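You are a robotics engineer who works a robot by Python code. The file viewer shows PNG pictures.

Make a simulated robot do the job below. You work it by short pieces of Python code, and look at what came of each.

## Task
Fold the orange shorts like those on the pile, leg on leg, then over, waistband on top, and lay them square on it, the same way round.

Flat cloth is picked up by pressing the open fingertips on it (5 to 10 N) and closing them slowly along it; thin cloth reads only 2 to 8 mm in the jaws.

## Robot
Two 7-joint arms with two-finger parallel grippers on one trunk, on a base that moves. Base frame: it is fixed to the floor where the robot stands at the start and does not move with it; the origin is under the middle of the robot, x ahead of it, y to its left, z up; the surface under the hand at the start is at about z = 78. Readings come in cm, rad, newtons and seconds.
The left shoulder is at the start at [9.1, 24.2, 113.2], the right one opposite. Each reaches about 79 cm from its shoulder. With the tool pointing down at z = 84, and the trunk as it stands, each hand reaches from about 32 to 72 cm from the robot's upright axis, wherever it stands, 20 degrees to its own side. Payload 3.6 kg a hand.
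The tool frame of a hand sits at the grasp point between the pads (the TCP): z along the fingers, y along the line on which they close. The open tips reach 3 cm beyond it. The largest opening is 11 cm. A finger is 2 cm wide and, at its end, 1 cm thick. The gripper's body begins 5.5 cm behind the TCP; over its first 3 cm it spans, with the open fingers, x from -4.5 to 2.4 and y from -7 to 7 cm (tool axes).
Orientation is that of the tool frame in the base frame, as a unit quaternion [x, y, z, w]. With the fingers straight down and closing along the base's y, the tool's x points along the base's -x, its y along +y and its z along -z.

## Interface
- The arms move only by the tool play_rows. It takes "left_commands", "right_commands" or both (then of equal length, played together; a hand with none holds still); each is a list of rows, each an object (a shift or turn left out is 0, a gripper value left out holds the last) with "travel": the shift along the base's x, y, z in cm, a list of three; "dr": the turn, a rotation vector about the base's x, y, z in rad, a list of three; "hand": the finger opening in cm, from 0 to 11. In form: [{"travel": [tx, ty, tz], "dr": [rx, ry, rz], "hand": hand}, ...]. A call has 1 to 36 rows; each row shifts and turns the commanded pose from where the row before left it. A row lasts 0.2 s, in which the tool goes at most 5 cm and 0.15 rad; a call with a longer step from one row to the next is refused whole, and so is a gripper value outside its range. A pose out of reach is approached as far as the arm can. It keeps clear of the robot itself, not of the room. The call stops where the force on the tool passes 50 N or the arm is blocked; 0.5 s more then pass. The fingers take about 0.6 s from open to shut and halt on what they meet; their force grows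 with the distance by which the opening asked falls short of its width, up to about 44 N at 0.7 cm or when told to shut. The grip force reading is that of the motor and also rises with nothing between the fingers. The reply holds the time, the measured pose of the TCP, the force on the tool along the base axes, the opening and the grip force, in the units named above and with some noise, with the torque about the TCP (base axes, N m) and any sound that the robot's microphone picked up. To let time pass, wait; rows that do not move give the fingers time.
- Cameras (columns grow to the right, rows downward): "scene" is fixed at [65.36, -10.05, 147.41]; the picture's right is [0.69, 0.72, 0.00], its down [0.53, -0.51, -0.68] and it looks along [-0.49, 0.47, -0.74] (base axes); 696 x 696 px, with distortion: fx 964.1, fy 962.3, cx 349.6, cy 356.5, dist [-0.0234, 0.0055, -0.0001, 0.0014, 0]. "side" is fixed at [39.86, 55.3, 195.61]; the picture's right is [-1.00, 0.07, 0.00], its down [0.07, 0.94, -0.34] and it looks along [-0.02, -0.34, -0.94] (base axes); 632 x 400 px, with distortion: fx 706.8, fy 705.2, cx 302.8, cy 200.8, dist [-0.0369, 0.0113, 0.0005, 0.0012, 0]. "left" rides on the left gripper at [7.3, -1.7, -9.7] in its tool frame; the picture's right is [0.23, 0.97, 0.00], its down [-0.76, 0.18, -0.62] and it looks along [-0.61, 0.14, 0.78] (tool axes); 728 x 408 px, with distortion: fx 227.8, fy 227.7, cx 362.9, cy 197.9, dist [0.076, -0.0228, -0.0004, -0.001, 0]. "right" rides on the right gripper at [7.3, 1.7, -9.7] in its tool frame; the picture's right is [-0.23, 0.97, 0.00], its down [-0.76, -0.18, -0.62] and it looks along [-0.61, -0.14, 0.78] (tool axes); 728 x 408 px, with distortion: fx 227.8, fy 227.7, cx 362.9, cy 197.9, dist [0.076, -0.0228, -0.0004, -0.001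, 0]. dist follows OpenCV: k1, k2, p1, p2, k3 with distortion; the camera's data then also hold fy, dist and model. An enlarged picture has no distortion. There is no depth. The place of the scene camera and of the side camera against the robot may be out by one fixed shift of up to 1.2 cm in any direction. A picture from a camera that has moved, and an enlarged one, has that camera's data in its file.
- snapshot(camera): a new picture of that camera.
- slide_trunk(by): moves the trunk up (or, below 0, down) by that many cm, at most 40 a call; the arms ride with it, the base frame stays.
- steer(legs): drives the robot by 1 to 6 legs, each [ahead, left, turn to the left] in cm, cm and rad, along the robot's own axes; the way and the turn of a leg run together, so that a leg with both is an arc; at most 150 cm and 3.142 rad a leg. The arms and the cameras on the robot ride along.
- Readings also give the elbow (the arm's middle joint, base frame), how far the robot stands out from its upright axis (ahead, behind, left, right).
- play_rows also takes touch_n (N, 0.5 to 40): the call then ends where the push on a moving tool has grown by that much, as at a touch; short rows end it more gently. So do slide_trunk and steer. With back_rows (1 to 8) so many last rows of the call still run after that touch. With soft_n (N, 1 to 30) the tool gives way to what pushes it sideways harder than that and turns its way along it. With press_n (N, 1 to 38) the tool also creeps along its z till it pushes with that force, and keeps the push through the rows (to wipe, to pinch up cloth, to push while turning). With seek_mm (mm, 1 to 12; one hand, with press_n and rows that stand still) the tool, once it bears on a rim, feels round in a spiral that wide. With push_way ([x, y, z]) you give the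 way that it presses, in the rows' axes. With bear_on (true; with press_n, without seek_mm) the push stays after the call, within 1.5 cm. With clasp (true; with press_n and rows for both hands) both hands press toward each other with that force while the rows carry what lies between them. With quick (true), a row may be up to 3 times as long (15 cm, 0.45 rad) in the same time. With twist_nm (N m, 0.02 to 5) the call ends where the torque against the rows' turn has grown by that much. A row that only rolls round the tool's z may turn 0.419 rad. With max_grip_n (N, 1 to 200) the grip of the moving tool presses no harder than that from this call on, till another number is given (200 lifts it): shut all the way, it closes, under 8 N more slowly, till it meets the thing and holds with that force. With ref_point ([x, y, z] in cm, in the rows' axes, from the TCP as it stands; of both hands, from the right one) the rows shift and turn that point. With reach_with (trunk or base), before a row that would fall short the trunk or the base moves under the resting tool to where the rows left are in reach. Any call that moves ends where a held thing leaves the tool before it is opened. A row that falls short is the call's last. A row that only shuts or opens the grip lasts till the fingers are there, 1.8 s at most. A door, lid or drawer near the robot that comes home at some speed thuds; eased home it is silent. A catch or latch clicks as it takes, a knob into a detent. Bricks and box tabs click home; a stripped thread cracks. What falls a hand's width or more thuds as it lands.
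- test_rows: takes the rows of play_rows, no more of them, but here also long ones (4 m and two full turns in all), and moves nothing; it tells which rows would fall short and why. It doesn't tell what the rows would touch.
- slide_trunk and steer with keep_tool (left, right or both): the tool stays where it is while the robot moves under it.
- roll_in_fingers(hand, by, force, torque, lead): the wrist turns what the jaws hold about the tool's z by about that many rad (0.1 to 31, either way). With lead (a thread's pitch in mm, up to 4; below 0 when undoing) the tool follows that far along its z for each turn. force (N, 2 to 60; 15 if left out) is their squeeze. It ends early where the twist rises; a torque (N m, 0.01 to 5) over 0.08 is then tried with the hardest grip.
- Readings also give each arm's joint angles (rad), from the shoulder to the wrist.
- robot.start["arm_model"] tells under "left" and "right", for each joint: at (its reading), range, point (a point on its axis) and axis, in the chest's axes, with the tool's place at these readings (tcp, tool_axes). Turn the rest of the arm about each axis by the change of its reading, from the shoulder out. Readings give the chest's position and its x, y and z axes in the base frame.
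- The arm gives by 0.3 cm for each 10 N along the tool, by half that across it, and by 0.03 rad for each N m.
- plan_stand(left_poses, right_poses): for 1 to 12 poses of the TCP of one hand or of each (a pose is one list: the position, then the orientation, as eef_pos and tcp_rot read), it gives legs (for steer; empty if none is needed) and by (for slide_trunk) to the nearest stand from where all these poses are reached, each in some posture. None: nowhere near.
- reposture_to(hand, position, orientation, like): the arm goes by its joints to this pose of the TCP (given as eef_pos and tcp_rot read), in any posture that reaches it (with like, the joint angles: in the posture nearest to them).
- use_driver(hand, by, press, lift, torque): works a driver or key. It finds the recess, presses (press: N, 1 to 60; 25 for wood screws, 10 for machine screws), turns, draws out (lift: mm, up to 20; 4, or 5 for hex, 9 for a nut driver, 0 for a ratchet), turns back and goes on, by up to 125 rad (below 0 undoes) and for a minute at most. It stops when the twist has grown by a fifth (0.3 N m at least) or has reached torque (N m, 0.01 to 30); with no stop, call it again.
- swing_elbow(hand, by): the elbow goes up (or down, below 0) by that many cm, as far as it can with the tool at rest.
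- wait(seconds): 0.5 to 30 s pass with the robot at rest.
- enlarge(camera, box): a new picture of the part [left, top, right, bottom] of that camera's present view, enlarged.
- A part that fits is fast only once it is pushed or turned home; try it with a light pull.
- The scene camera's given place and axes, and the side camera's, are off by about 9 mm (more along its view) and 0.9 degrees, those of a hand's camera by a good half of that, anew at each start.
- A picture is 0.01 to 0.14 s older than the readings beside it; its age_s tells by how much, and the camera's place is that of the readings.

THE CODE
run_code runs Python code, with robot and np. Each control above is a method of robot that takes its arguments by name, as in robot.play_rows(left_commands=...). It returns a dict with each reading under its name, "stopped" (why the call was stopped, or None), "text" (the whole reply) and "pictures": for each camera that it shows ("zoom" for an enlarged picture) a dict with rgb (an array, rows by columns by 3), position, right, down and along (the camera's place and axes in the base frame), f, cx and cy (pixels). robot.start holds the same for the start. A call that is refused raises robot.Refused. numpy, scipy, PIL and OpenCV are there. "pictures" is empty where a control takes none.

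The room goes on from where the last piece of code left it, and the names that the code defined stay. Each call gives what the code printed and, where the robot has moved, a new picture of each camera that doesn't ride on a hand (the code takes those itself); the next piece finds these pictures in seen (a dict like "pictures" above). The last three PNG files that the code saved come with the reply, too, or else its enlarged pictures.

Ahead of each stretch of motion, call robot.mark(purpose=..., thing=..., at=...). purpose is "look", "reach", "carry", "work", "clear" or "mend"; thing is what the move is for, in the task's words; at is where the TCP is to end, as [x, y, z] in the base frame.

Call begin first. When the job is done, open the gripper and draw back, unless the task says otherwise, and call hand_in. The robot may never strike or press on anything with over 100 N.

Request:
begin()

```text
The code runs in /workdir/runs/start0.
time: 0.0
left_eef_pos: [32.75, 46.7, 103.18]
left_tcp_rot: [-0.004, 1.0, -0.001, -0.002]
left_contact_force: [0.0, 0.0, 0.0]
left_wrist_torque: [0.0, 0.0, 0.0]
left_finger_gap: 11.0
left_gripper_force: 0.1
left_joint angles: [0.494, 2.29, -0.49, 2.142, 2.52, -1.361, 0.552]
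left_elbow: [5.8, 48.5, 132.58]
right_eef_pos: [28.53, 3.41, 106.2]
right_tcp_rot: [0.003, 1.0, 0.001, 0.003]
right_contact_force: [0.0, 0.0, 0.0]
right_wrist_torque: [0.0, 0.0, 0.0]
right_finger_gap: 11.0
right_gripper_force: 0.1
right_joint angles: [2.042, 0.066, -1.353, 2.07, -1.894, 2.014, -1.758]
right_elbow: [39.09, -23.41, 122.19]
trunk travel left (down, up): [-24.9, 51.4]
robot x, y, heading: [-0.17, 0.05, 0.001]
stands out: [46.0, 27.0, 56.0, 30.0]
chest position: [7.16, 0.03, 113.54]
chest axes: [[0.9803, 0.0, -0.1976], [0.0, 1.0, -0.0002], [0.1976, 0.0002, 0.9803]]
at 0 s; pictures: scene, side
```

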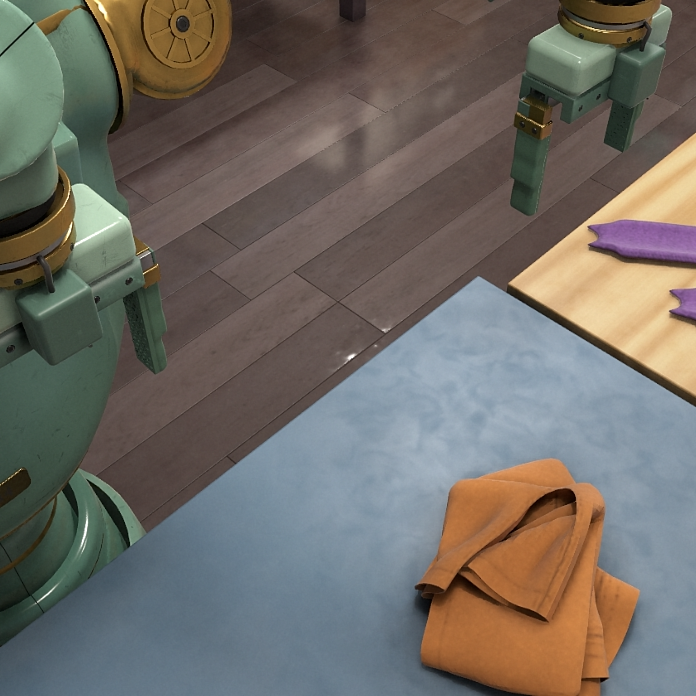

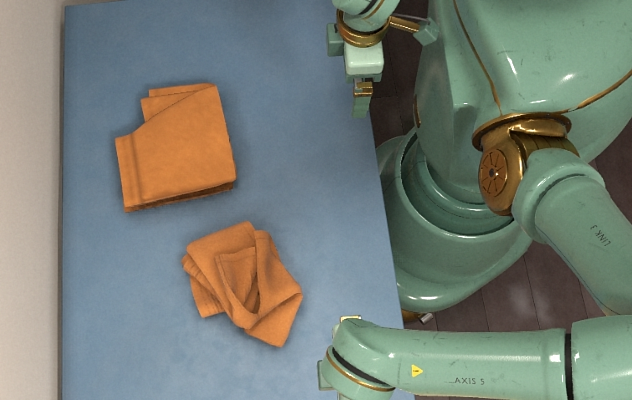

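```python
import numpy as np, cv2
from PIL import Image
print(robot.start.keys())
for k,v in robot.start['pictures'].items():
    print(k,{a:b for a,b in v.items() if a!='rgb'})
def save(p,name):
    Image.fromarray(np.asarray(p['rgb']).astype(np.uint8)).save(name)
r=robot.enlarge(camera='side',box=[95,65,275,225]); z1=r['pictures']['zoom']; save(z1,'z1.png'); print({a:b for a,b in z1.items() if a!='rgb'}, z1['rgb'].shape)
r=robot.enlarge(camera='side',box=[165,205,325,365]); z2=r['pictures']['zoom']; save(z2,'z2.png')
r=robot.enlarge(camera='scene',box=[400,440,656,696]); z3=r['pictures']['zoom']; save(z3,'z3.png')
```

```text
dict_keys(['stopped', 'text', 'time', 'left_eef_pos', 'left_tcp_rot', 'left_contact_force', 'left_wrist_torque', 'left_finger_gap', 'left_gripper_force', 'left_joint angles', 'left_elbow', 'right_eef_pos', 'right_tcp_rot', 'right_contact_force', 'right_wrist_torque', 'right_finger_gap', 'right_gripper_force', 'right_joint angles', 'right_elbow', 'trunk travel left (down, up)', 'robot x, y, heading', 'stands out', 'chest position', 'chest axes', 'pictures', 'arm_model'])
scene {'position': array([ 65.36, -10.05, 147.41]), 'right': array([0.6929, 0.7211, 0.    ]), 'down': array([ 0.532 , -0.5112, -0.6751]), 'along': array([-0.4868,  0.4677, -0.7377]), 'f': 964.1, 'cx': 349.6, 'cy': 356.5, 'fy': 962.3, 'dist': array([-0.0234,  0.0055, -0.0001,  0.0014,  0.    ]), 'model': 'radial', 'age_s': 0.115}
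right {'position': array([ 21.2 ,   5.01, 115.9 ]), 'right': array([0.2345, 0.9721, 0.0018]), 'down': array([ 0.7566, -0.1837,  0.6275]), 'along': array([ 0.6103, -0.1458, -0.7786]), 'f': 227.8, 'cx': 362.9, 'cy': 197.9, 'fy': 227.7, 'dist': array([ 0.076 , -0.0228, -0.0004, -0.001 ,  0.    ]), 'model': 'radial', 'age_s': 0.093}
left {'position': array([ 25.47,  44.93, 112.97]), 'right': array([-0.2364,  0.9717, -0.0022]), 'down': array([0.7623, 0.1869, 0.6197]), 'along': array([ 0.6026,  0.1449, -0.7848]), 'f': 227.8, 'cx': 362.9, 'cy': 197.9, 'fy': 227.7, 'dist': array([ 0.076 , -0.0228, -0.0004, -0.001 ,  0.    ]), 'model': 'radial', 'age_s': 0.09}
side {'position': array([ 39.86,  55.3 , 195.61]), 'right': array([-0.9973,  0.0735,  0.    ]), 'down': array([ 0.0692,  0.9392, -0.3364]), 'along': array([-0.0247, -0.3355, -0.9417]), 'f': 706.8, 'cx': 302.8, 'cy': 200.8, 'fy': 705.2, 'dist': array([-0.0369,  0.0113,  0.0005,  0.0012,  0.    ]), 'model': 'radial', 'age_s': 0.097}
{'position': array([ 39.86,  55.3 , 195.61]), 'right': array([-0.9973,  0.0735,  0.    ]), 'down': array([ 0.0692,  0.9392, -0.3364]), 'along': array([-0.0247, -0.3355, -0.9417]), 'f': 1735.4, 'cx': 606.6, 'cy': 336.1, 'age_s': 0.097} (396, 632, 3)
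at 0 s; pictures: z1.png, z2.png, z3.png
```

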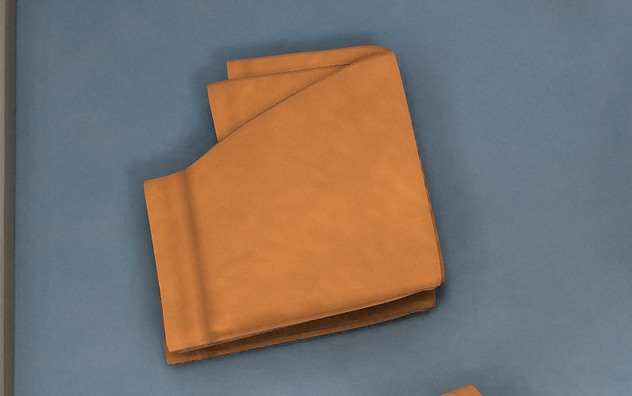

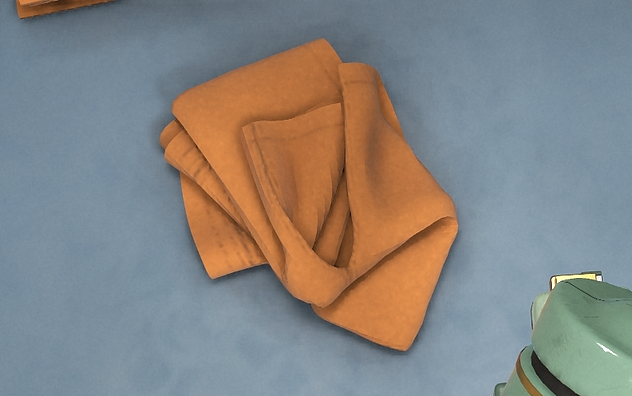

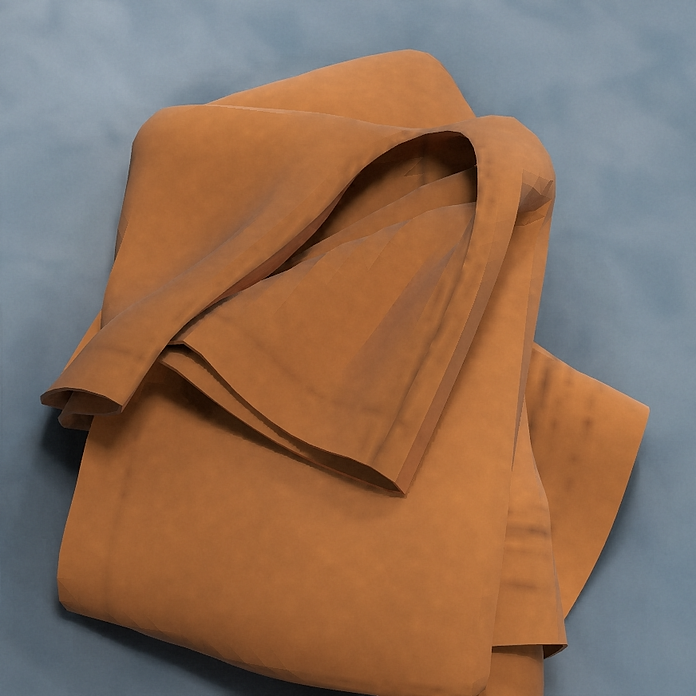

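```python
for c in ['left','right']:
    p=robot.snapshot(camera=c)['pictures'][c]
    im=Image.fromarray(p['rgb']).resize((1456,816),Image.LANCZOS); im.save(c+'.png')
r=robot.enlarge(camera='side',box=[170,215,320,355]); z2=r['pictures']['zoom']
Image.fromarray(z2['rgb']).resize((1264,792),Image.LANCZOS).save('z2.png')
print(robot.start['arm_model'])
```

```text
{'left': {'at': [0.4934, 2.29057, -0.49061, 2.14134, 2.52078, -1.36066, 0.55205], 'range': [[-1.15192, 2.96706], [-0.40143, 2.56563], [-2.56563, 2.56563], [0.03491, 2.51327], [-2.86234, 2.86234], [-2.86234, 2.86234], [-3.00197, 3.00197]], 'point': [[1.94, 17.34, 0.02], [1.94, 24.15, 0.02], [-0.98, 31.18, 5.46], [-5.05, 48.51, 18.45], [4.55, 49.51, 17.97], [23.43, 46.68, 13.58], [24.49, 46.67, 8.18]], 'axis': [[0.0, -1.0, -0.0002], [0.8806, -0.0001, 0.474], [0.3125, -0.7518, -0.5806], [-0.1006, 0.5816, -0.8072], [-0.9637, 0.1446, 0.2243], [-0.5357, -0.7406, 0.4057], [-0.1932, 0.0019, 0.9812]], 'slides': [False, False, False, False, False, False, False], 'tcp': [27.1, 46.64, -5.06], 'tool_axes': [[-0.9811, -0.0094, -0.1932], [-0.0088, 1.0, -0.0036], [0.1932, -0.0019, -0.9812]]}, 'right': {'at': [2.04134, 0.0658, -1.35263, 2.06909, -1.89386, 2.01394, -1.75772], 'range': [[-1.15192, 2.96706], [-0.40143, 2.56563], [-2.56563, 2.56563], [0.03491, 2.51327], [-2.86234, 2.86234], [-2.86234, 2.86234], [-3.00197, 3.00197]], 'point': [[1.95, -17.39, 0.01], [1.95, -24.2, 0.01], [10.27, -24.81, 4.25], [29.57, -23.41, 14.79], [27.54, -14.04, 16.06], [18.51, 3.33, 15.65], [19.62, 3.34, 10.26]], 'axis': [[0.0, -1.0, -0.0002], [0.4538, 0.0002, -0.8911], [0.8892, -0.0658, 0.4528], [-0.4557, -0.2162, 0.8635], [-0.4611, 0.8871, -0.0212], [-0.7306, 0.1683, -0.6618], [0.2028, 0.0016, -0.9792]], 'slides': [False, False, False, False, False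, False, False], 'tcp': [22.36, 3.36, -2.96], 'tool_axes': [[-0.9792, 0.0076, -0.2027], [0.0072, 1.0, 0.0031], [0.2028, 0.0016, -0.9792]]}}
at 0 s; pictures: left.png, right.png, z2.png
```

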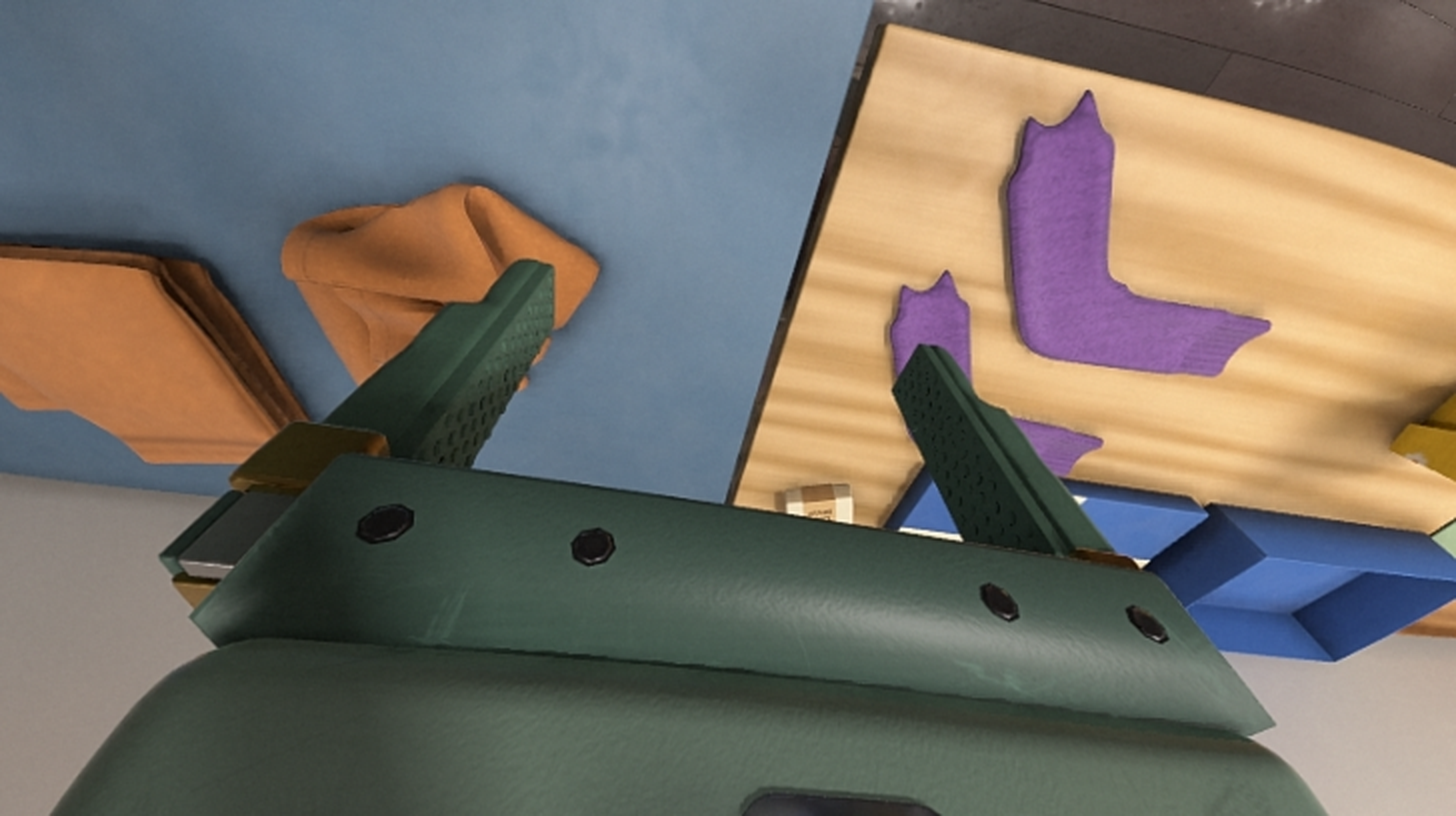

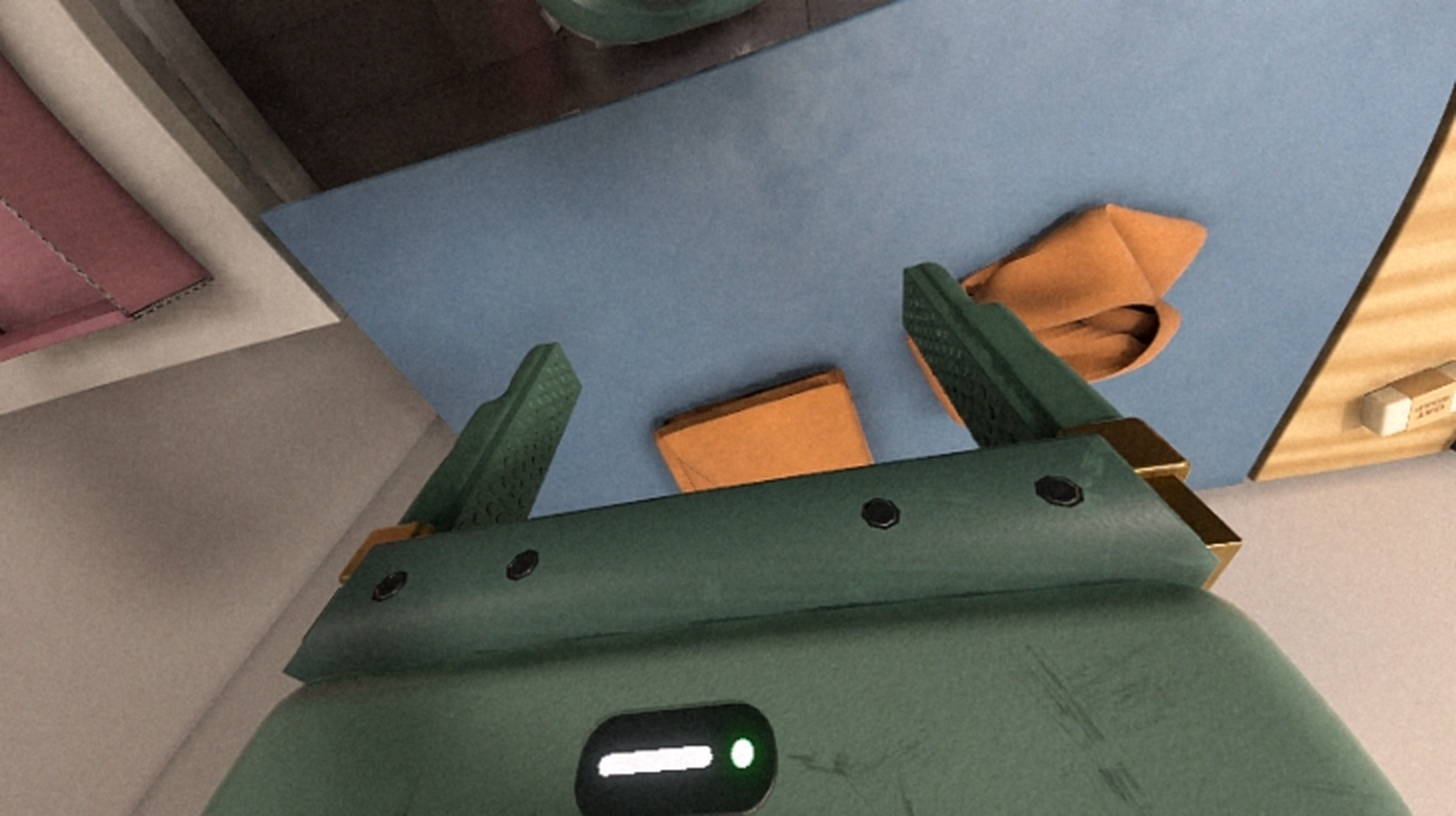

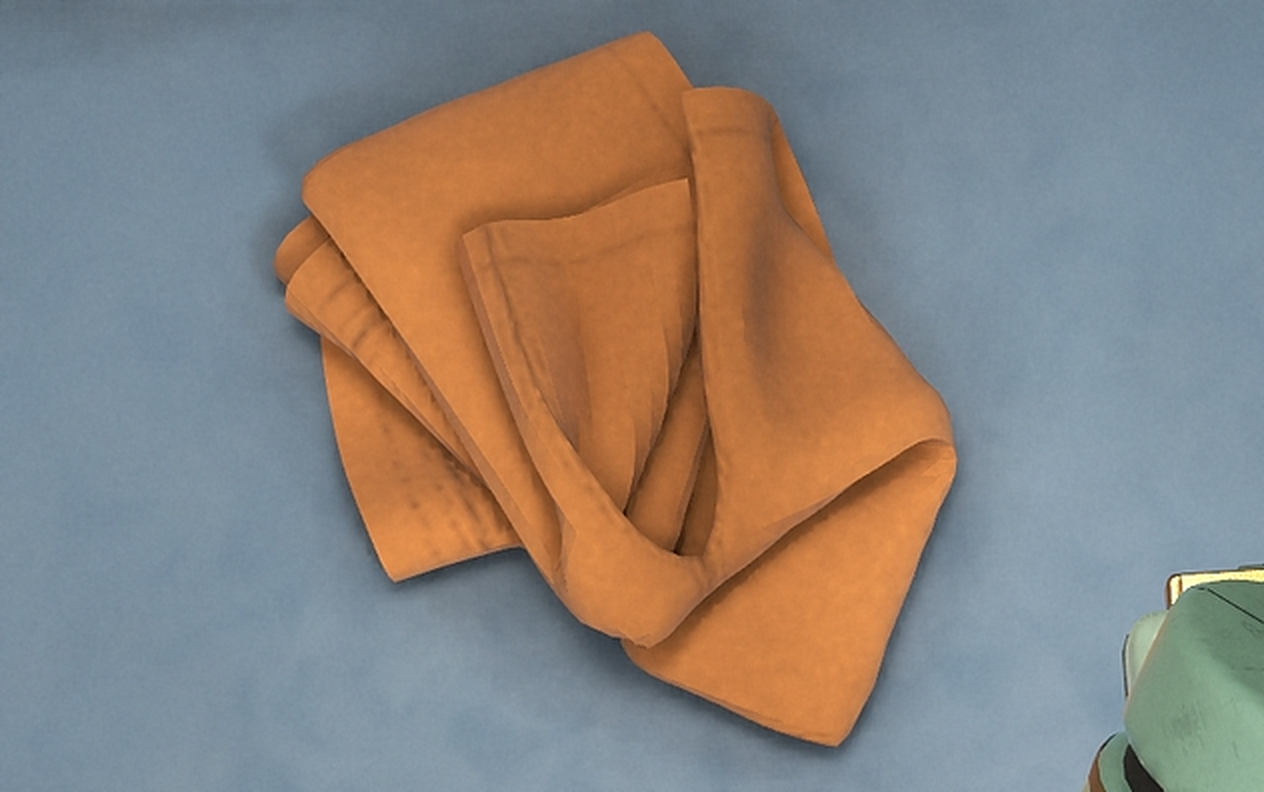

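```python
def K(p):
    return np.array([[p['f'],0,p['cx']],[0,p.get('fy',p['f']),p['cy']],[0,0,1.]])
def Rm(p): return np.array([p['right'],p['down'],p['along']],float)
def proj(p,P):
    P=np.asarray(P,float); sh=P.shape[:-1]
    c=(P.reshape(-1,3)-np.asarray(p['position']))@Rm(p).T
    x=c[:,0]/c[:,2]; y=c[:,1]/c[:,2]
    d=p.get('dist')
    if d is not None:
        k1,k2,p1,p2,k3=d; r2=x*x+y*y
        f=1+k1*r2+k2*r2*r2+k3*r2**3
        x,y=x*f+2*p1*x*y+p2*(r2+2*x*x), y*f+p1*(r2+2*y*y)+2*p2*x*y
        bad=(r2>4.2)|(c[:,2]<=0)
        x=np.where(bad,1e4,x)
    return np.stack([x*p['f']+p['cx'],y*p.get('fy',p['f'])+p['cy']],-1).reshape(*sh,2)
def ray(p,uv):
    d=p.get('dist')
    if d is not None:
        xy=cv2.undistortPointsIter(np.array([[uv]],float),K(p),np.array(d,float),None,None,(3,100,1e-8))[0,0]
    else: xy=[(uv[0]-p['cx'])/p['f'],(uv[1]-p['cy'])/p.get('fy',p['f'])]
    v=np.array([xy[0],xy[1],1.])@Rm(p); return v/np.linalg.norm(v)
def unp(p,uv,z=78):
    v=ray(p,uv); o=np.asarray(p['position']); return o+v*(z-o[2])/v[2]
def tri(obs):
    A=np.zeros((3,3));b=np.zeros(3)
    for p,uv in obs:
        v=ray(p,uv);M=np.eye(3)-np.outer(v,v);A+=M;b+=M@np.asarray(p['position'])
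    X=np.linalg.solve(A,b)
    return X,[float(np.linalg.norm(np.cross(X-np.asarray(p['position']),ray(p,uv)))) for p,uv in obs]
def top(p,name=None,xr=(20,90),yr=(-50,60),z=78,s=10,grid=5):
    # up = +x, left = +y
    xs=np.arange(xr[1],xr[0],-1/s); ys=np.arange(yr[1],yr[0],-1/s)
    Y,X=np.meshgrid(ys,xs)
    uv=proj(p,np.stack([X,Y,np.full_like(X,z)],-1)).astype(np.float32)
    im=cv2.remap(np.ascontiguousarray(p['rgb']),uv[...,0],uv[...,1],cv2.INTER_CUBIC)
    if grid:
        ov=im.copy()
        for x in range(int(np.ceil(xr[0]/grid))*grid,int(xr[1])+1,grid):
            r=int(round((xr[1]-x)*s)); cv2.line(ov,(0,r),(im.shape[1],r),(255,255,255),1); cv2.putText(im,str(x),(2,r-2),0,0.4,(255,255,0),1);cv2.putText(ov,str(x),(2,r-2),0,0.4,(255,255,0),1)
        for y in range(int(np.ceil(yr[0]/grid))*grid,int(yr[1])+1,grid):
            c=int(round((yr[1]-y)*s)); cv2.line(ov,(c,0),(c,im.shape[0]),(255,255,255),1); cv2.putText(im,str(y),(c+2,12),0,0.4,(255,255,0),1);cv2.putText(ov,str(y),(c+2,12),0,0.4,(255,255,0),1)
        im=cv2.addWeighted(im,0.75,ov,0.25,0)
    if name: Image.fromarray(im).save(name)
    return im
S=robot.start['pictures']
top(S['side'],'t1.png',xr=(15,95),yr=(-60,70)); top(S['right'],'t2.png',xr=(15,95),yr=(-60,70)); top(S['scene'],'t3.png',xr=(15,95),yr=(-60,70));
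```

```text
at 0 s; pictures: t1.png, t2.png, t3.png
```

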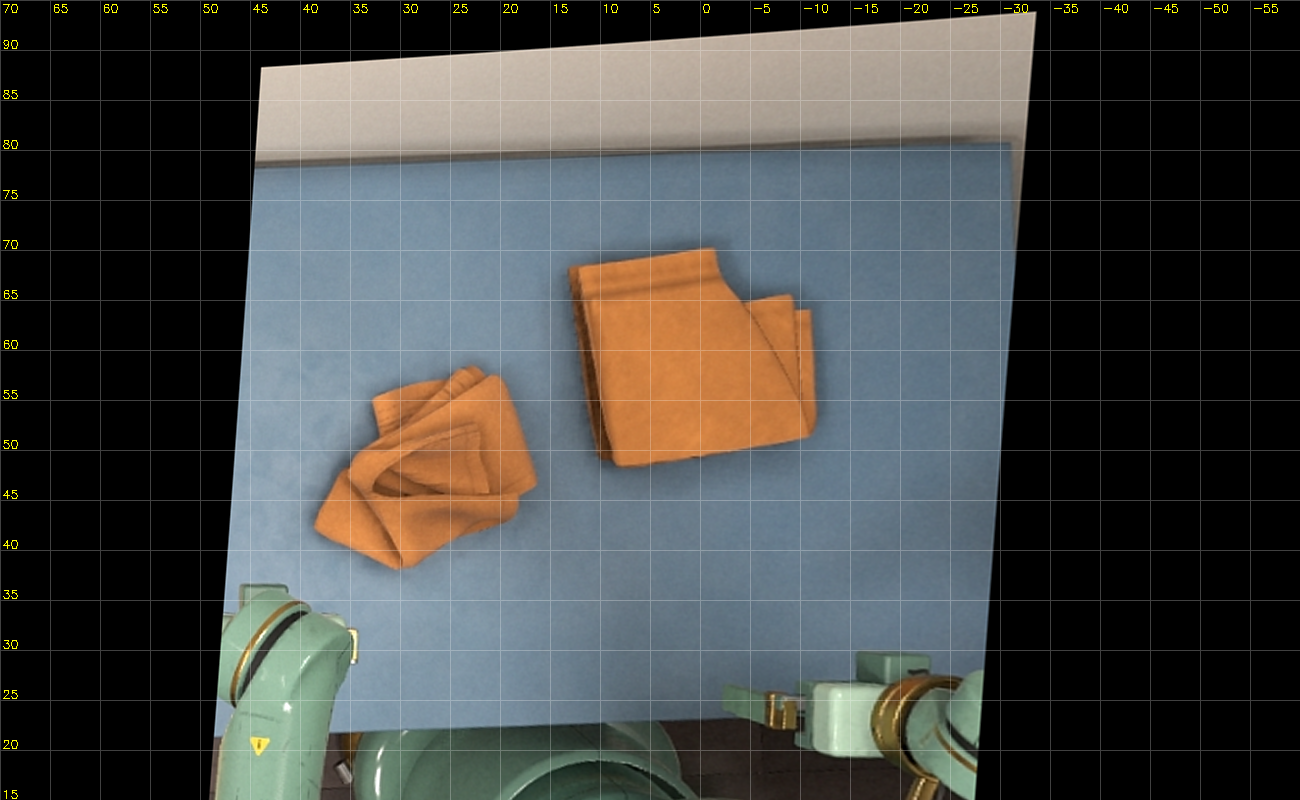

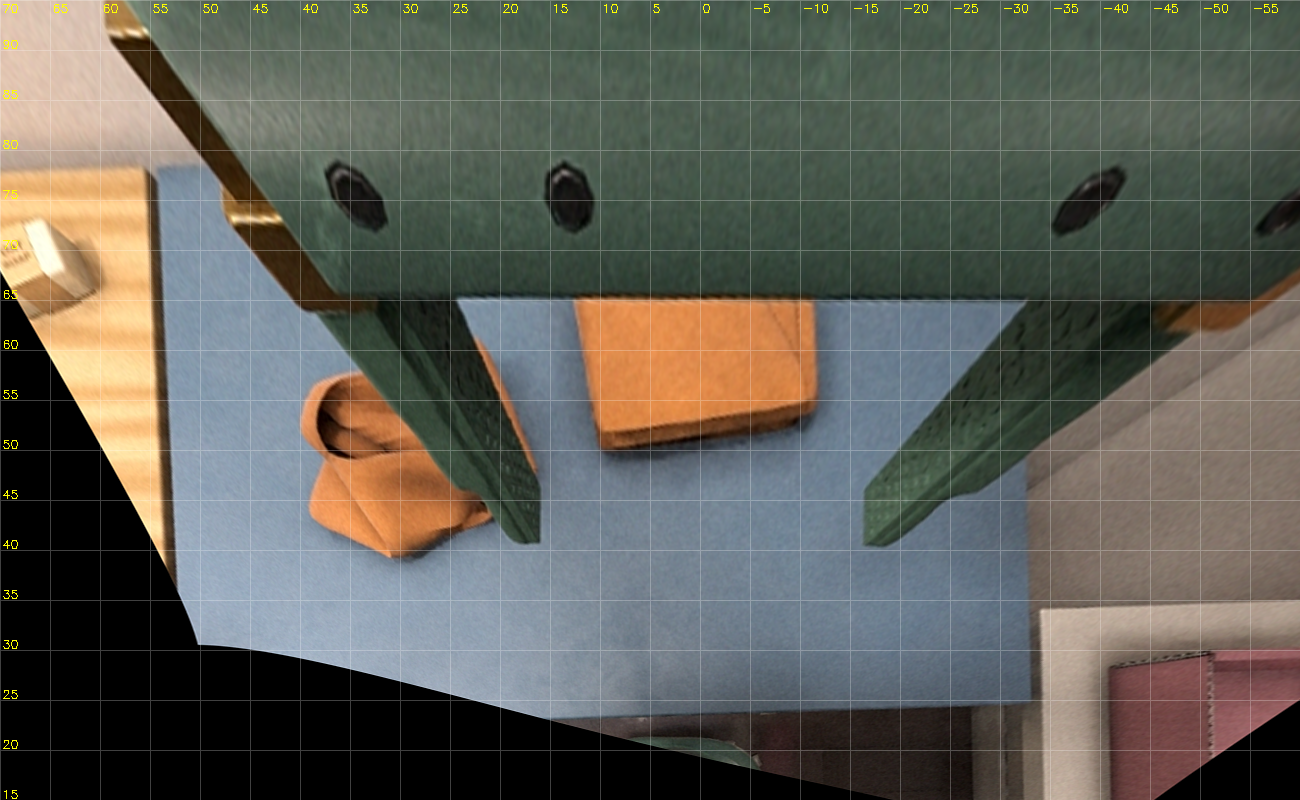

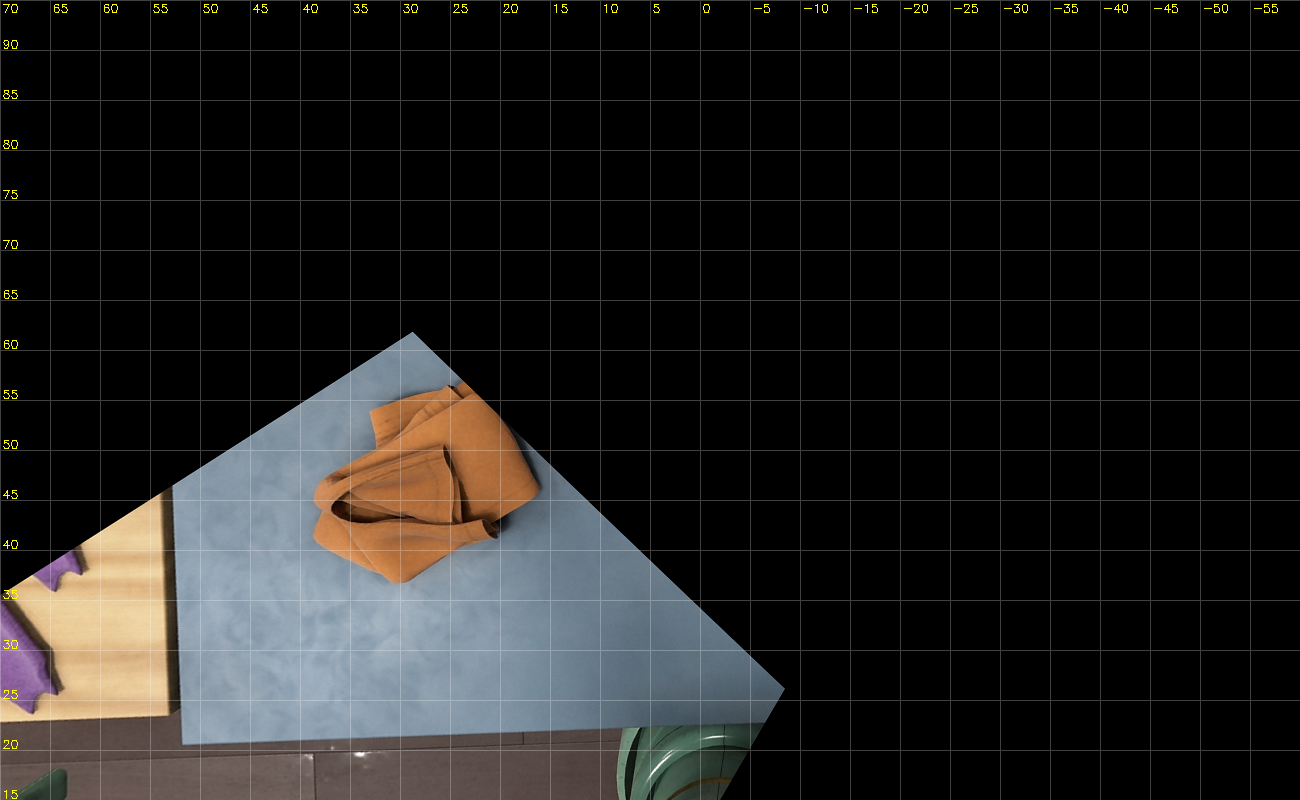

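```python
def zoom(cam,box,name,sc=2):
    z=robot.enlarge(camera=cam,box=box)['pictures']['zoom']
    im=Image.fromarray(z['rgb']); im=im.resize((int(im.width*sc),int(im.height*sc)),Image.LANCZOS); im.save(name); return z
za=zoom('side',[108,155,243,225],'a.png')
zb=zoom('side',[115,75,230,150],'b.png')
zc=zoom('left',[0,100,180,250],'c.png')
```

```text
at 0 s; pictures: a.png, b.png, c.png
```

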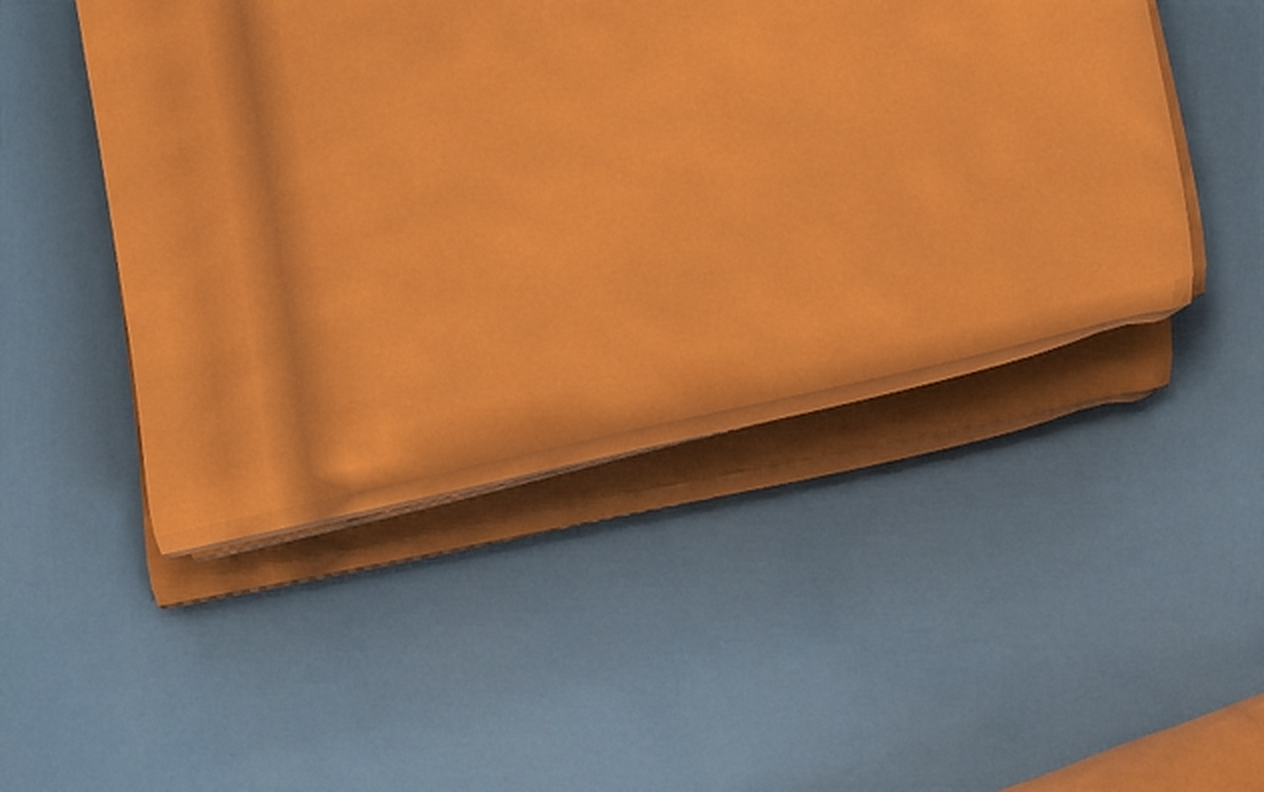

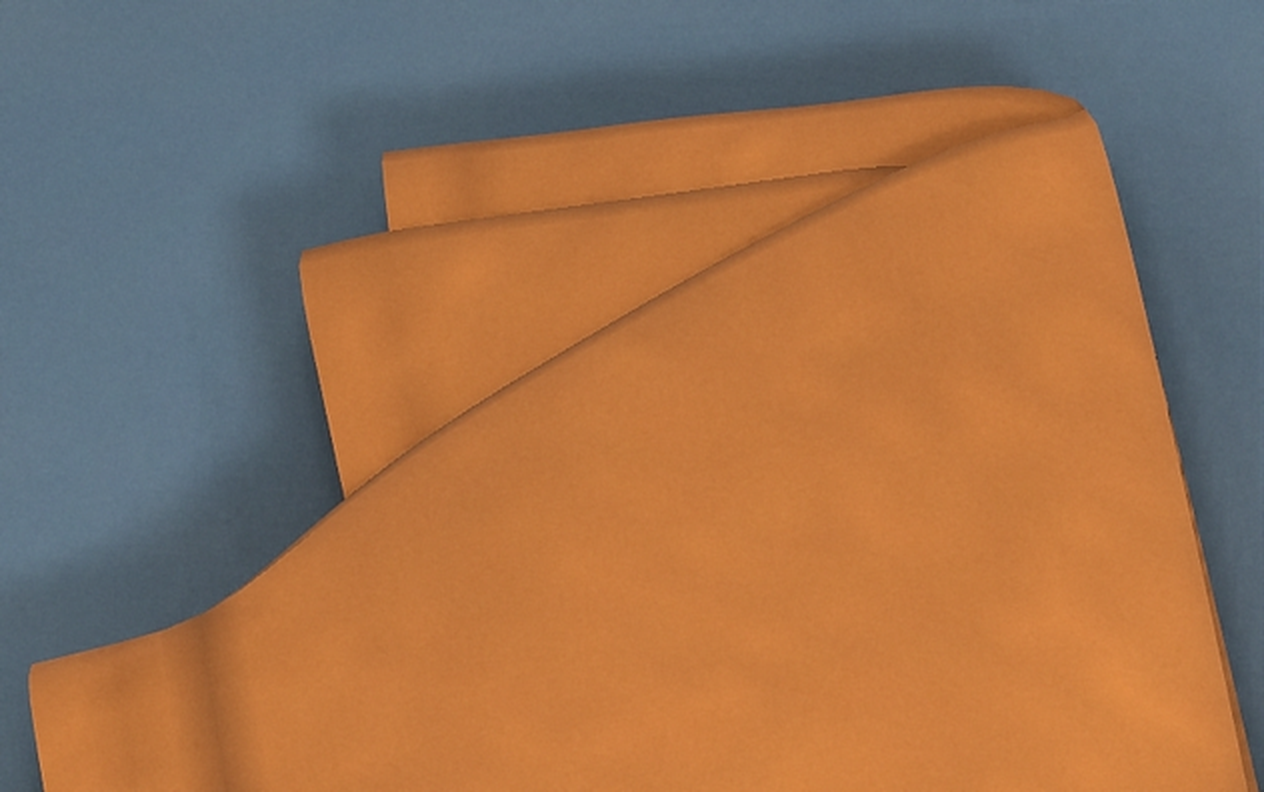

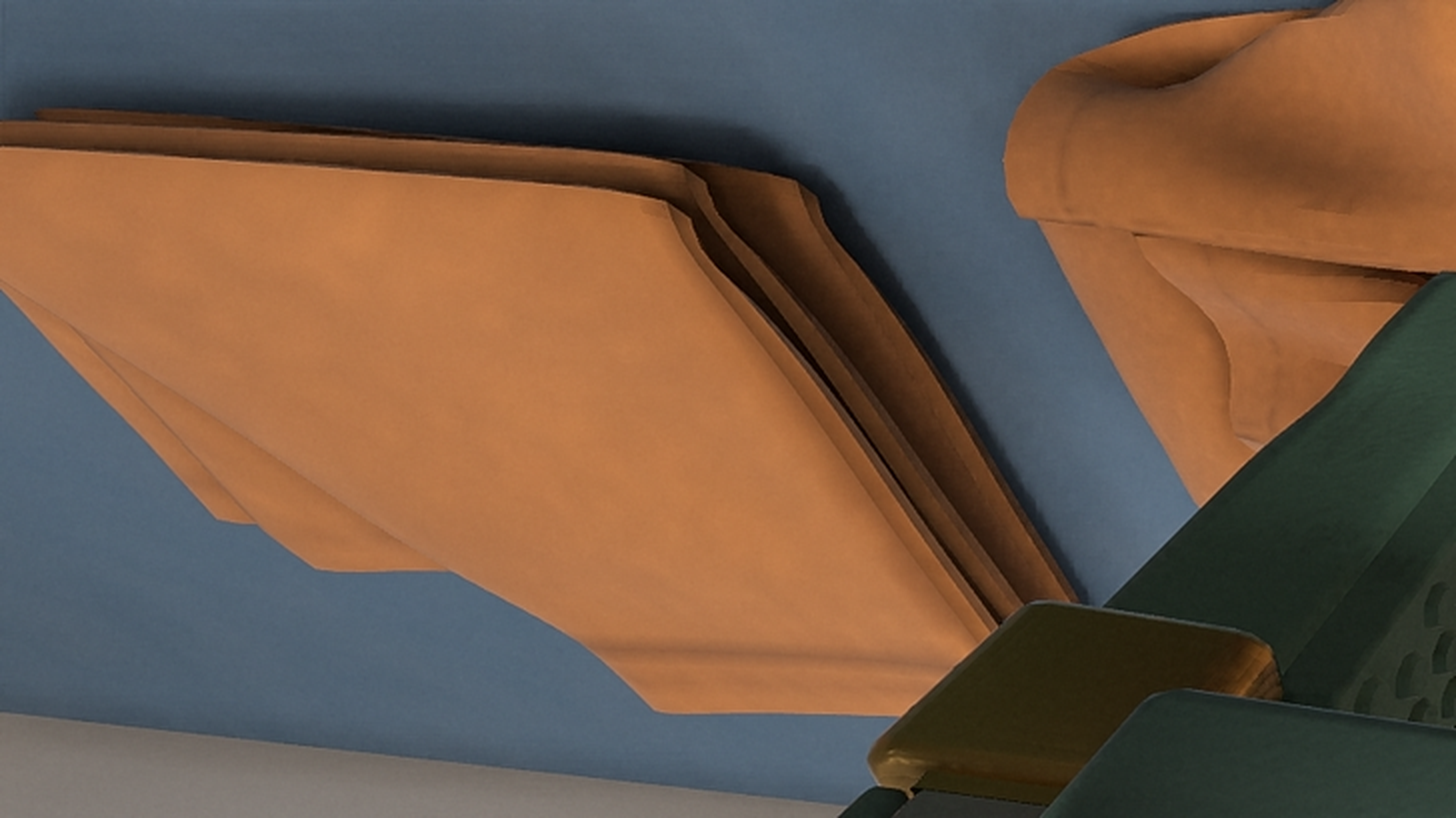

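```python
zd=zoom('scene',[540,540,696,696],'a.png',1.5)
ze=zoom('scene',[405,490,565,650],'b.png',1.5)
zf=zoom('right',[440,90,620,225],'c.png')
```

```text
at 0 s; pictures: a.png, b.png, c.png
```

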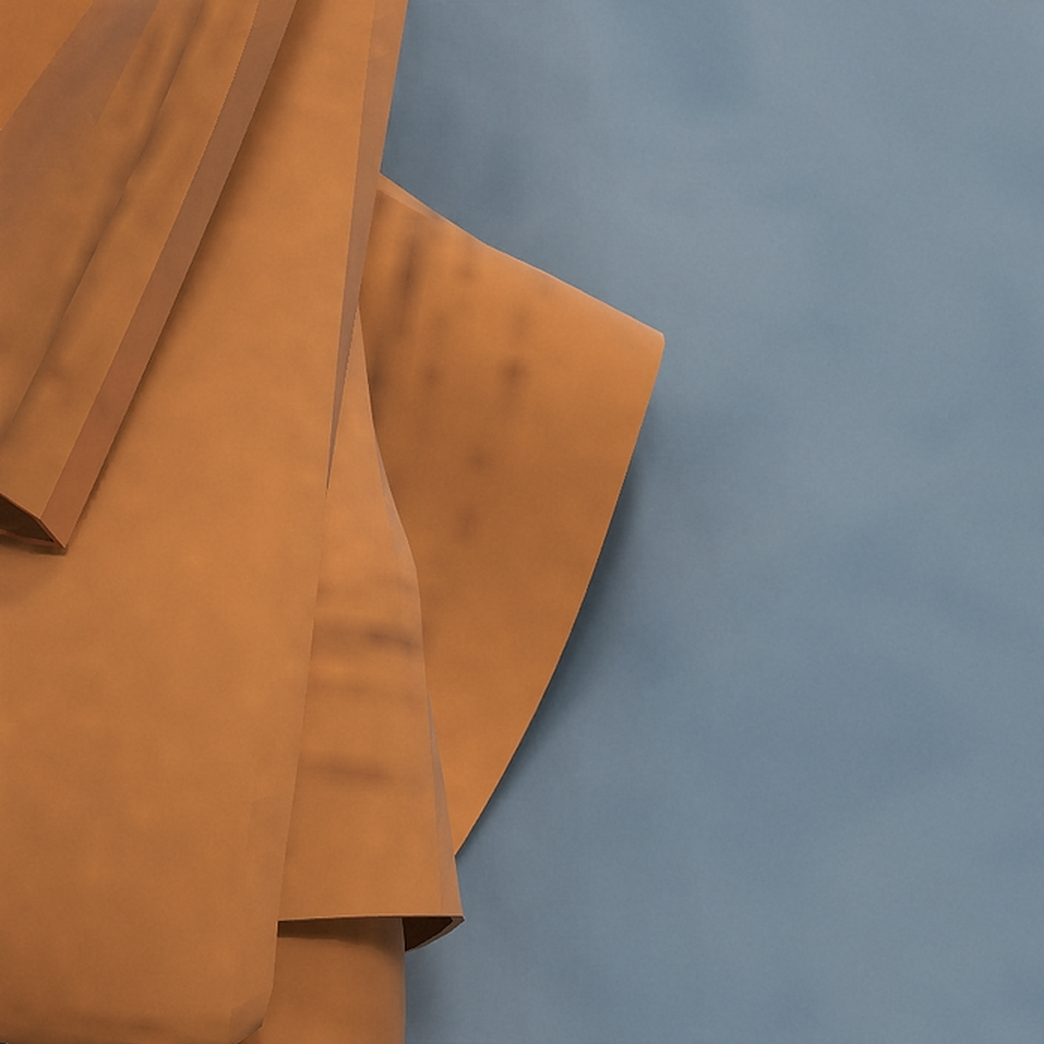

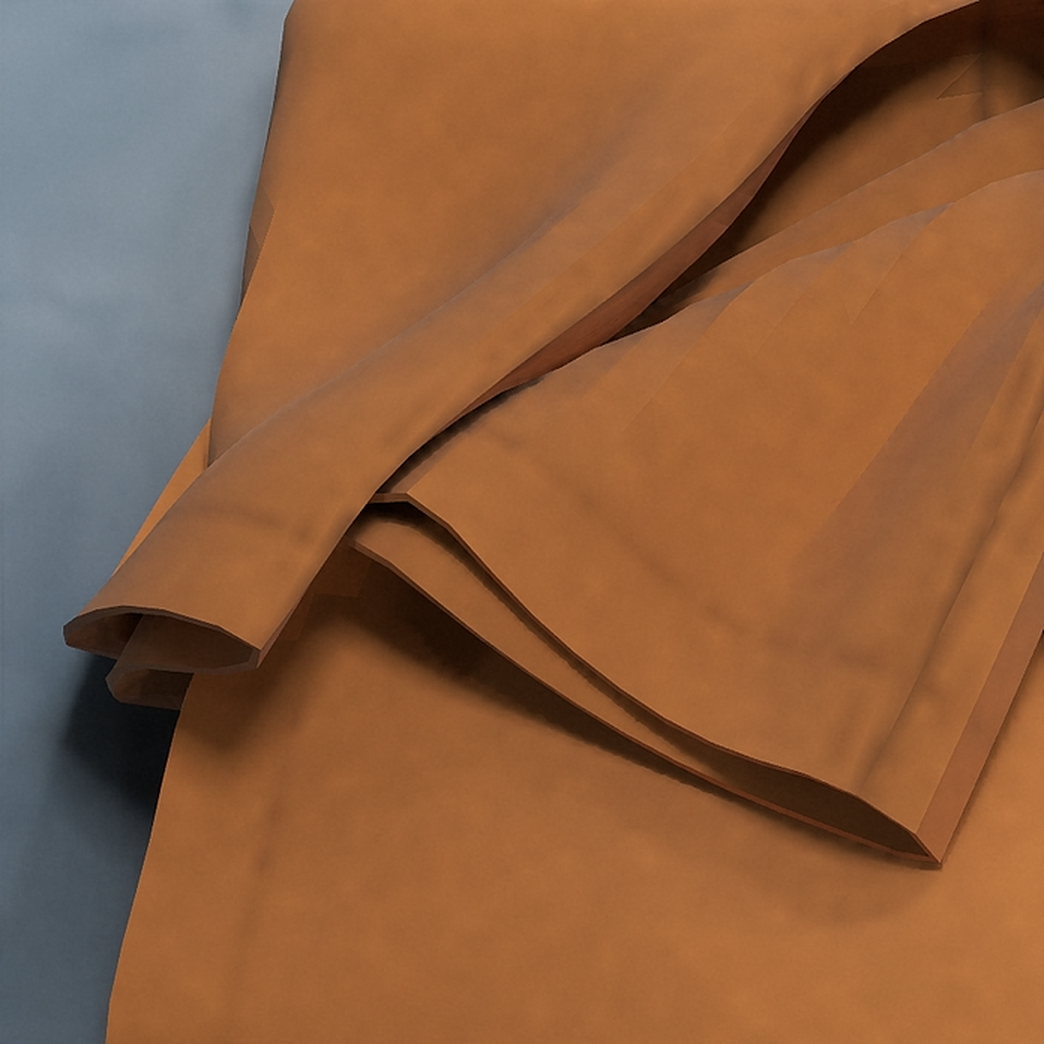

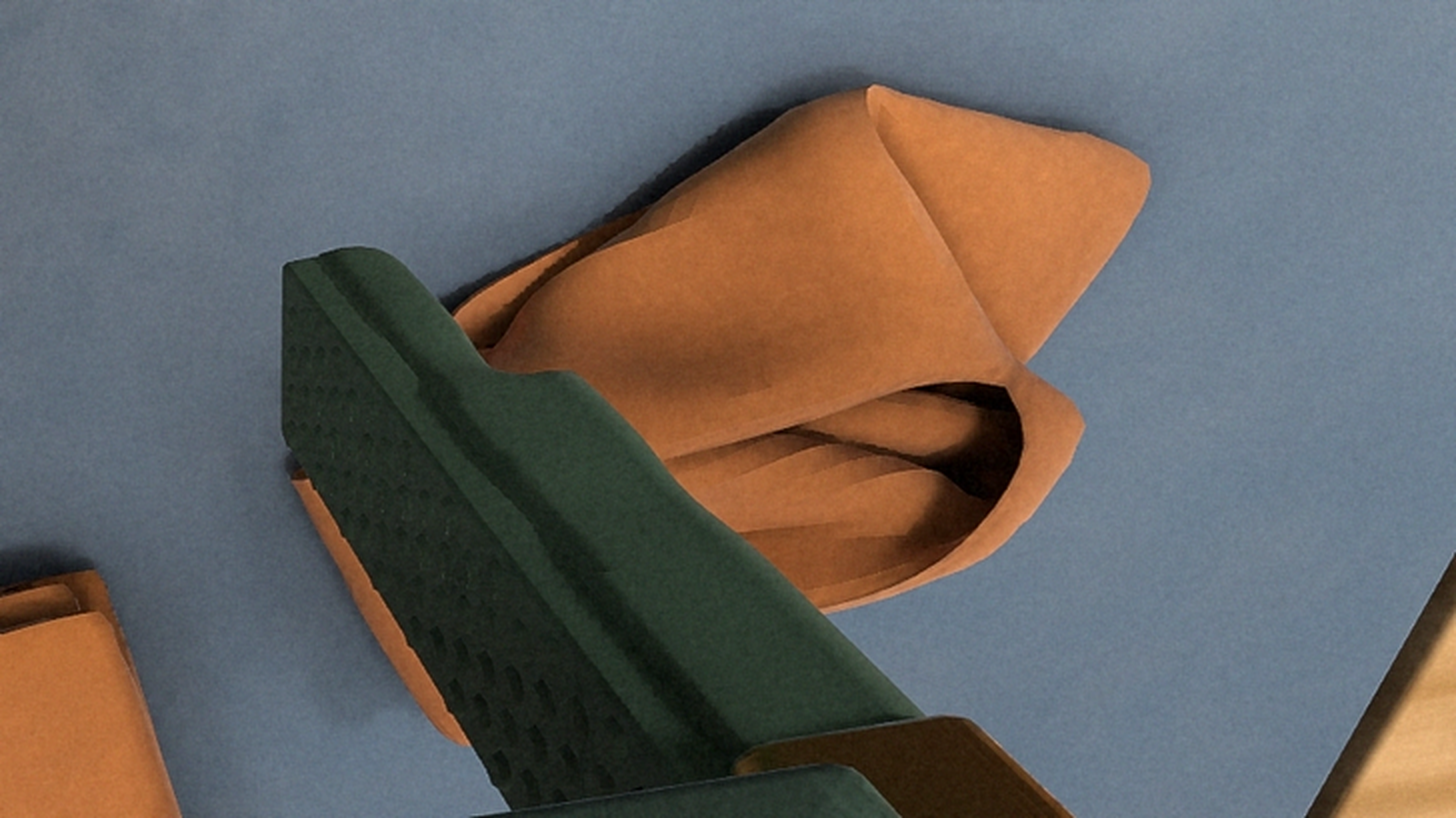

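```python
from scipy.spatial.transform import Rotation as Ro
np.set_printoptions(precision=2,suppress=True,linewidth=160)
h=lambda uv,s:((uv[0]+.5)/s-.5,(uv[1]+.5)/s-.5)
print('A',tri([(z2,h((395,581),2)),(zd,h((663,336),1.5))]), unp(z2,h((395,581),2),78.4), unp(zd,h((663,336),1.5),78.4))
print('B',tri([(z2,h((287,295),2)),(zd,h((463,918),1.5))]))
print('hem1',tri([(z2,h((465,232),2)),(ze,h((940,865),1.5))]))
print('hem2',tri([(z2,h((684,92),2)),(ze,h((260,655),1.5))]))
print('tip',tri([(z2,h((838,745),2)),(zf,h((1148,178),2))]), tri([(z2,h((838,745),2)),(z3,(415,50))]),tri([(zf,h((1148,178),2)),(z3,(415,50))]))
print('pile top near-left',tri([(za,h((1190,300),2)),(zc,h((667,200),2))]))
print('pile bottom near-left',tri([(za,h((1168,385),2)),(zc,h((800,180),2))]))
print('pile waist right',tri([(zb,h((30,665),2)),(zc,h((655,711),2))]))
print('pile hem top',tri([(zb,h((301,252),2)),(zc,h((316,569),2))]))
print('pile hem 2',tri([(zb,h((384,153),2)),(zc,h((219,519),2))]))
top(z2,'a.png',xr=(35,62),yr=(13,42),z=78.4,s=35,grid=1)
top(z3,'b.png',xr=(35,62),yr=(13,42),z=78.4,s=35,grid=1)
top(z1,'c.png',xr=(46,74),yr=(-14,16),z=81.2,s=35,grid=1);
```

```text
A (array([54.46, 32.88, 78.58]), [0.4674346268260417, 0.4674346268260273]) [54.93 33.   78.4 ] [54.   32.82 78.4 ]
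B (array([57.28, 24.39, 80.16]), [0.44185752901804737, 0.44185752901804215])
hem1 (array([51.85, 23.5 , 82.37]), [0.26427551528110826, 0.2642755152811409])
hem2 (array([45.07, 19.74, 82.88]), [0.3986099589882821, 0.3986099589882763])
tip (array([42.71, 38.51, 78.9 ]), [0.6230914950568546, 0.6230914950568378]) (array([41.65, 38.49, 78.29]), [0.5757938626591558, 0.5757938626591482]) (array([42.05, 36.41, 80.96]), [0.005625453583535914, 0.005625453583542541])
pile top near-left (array([48.26,  9.98, 81.79]), [0.026749870112988218, 0.02674987011298797])
pile bottom near-left (array([48.96, 10.44, 78.72]), [0.049734370082271974, 0.04973437008226859])
pile waist right (array([69.23,  0.84, 82.13]), [0.21424373265279392, 0.21424373265279945])
pile hem top (array([64.78, -6.79, 81.88]), [0.21415781084712202, 0.21415781084712607])
pile hem 2 (array([63.4 , -8.75, 81.66]), [0.20024253431450478, 0.200242534314497])
at 0 s; pictures: a.png, b.png, c.png
```

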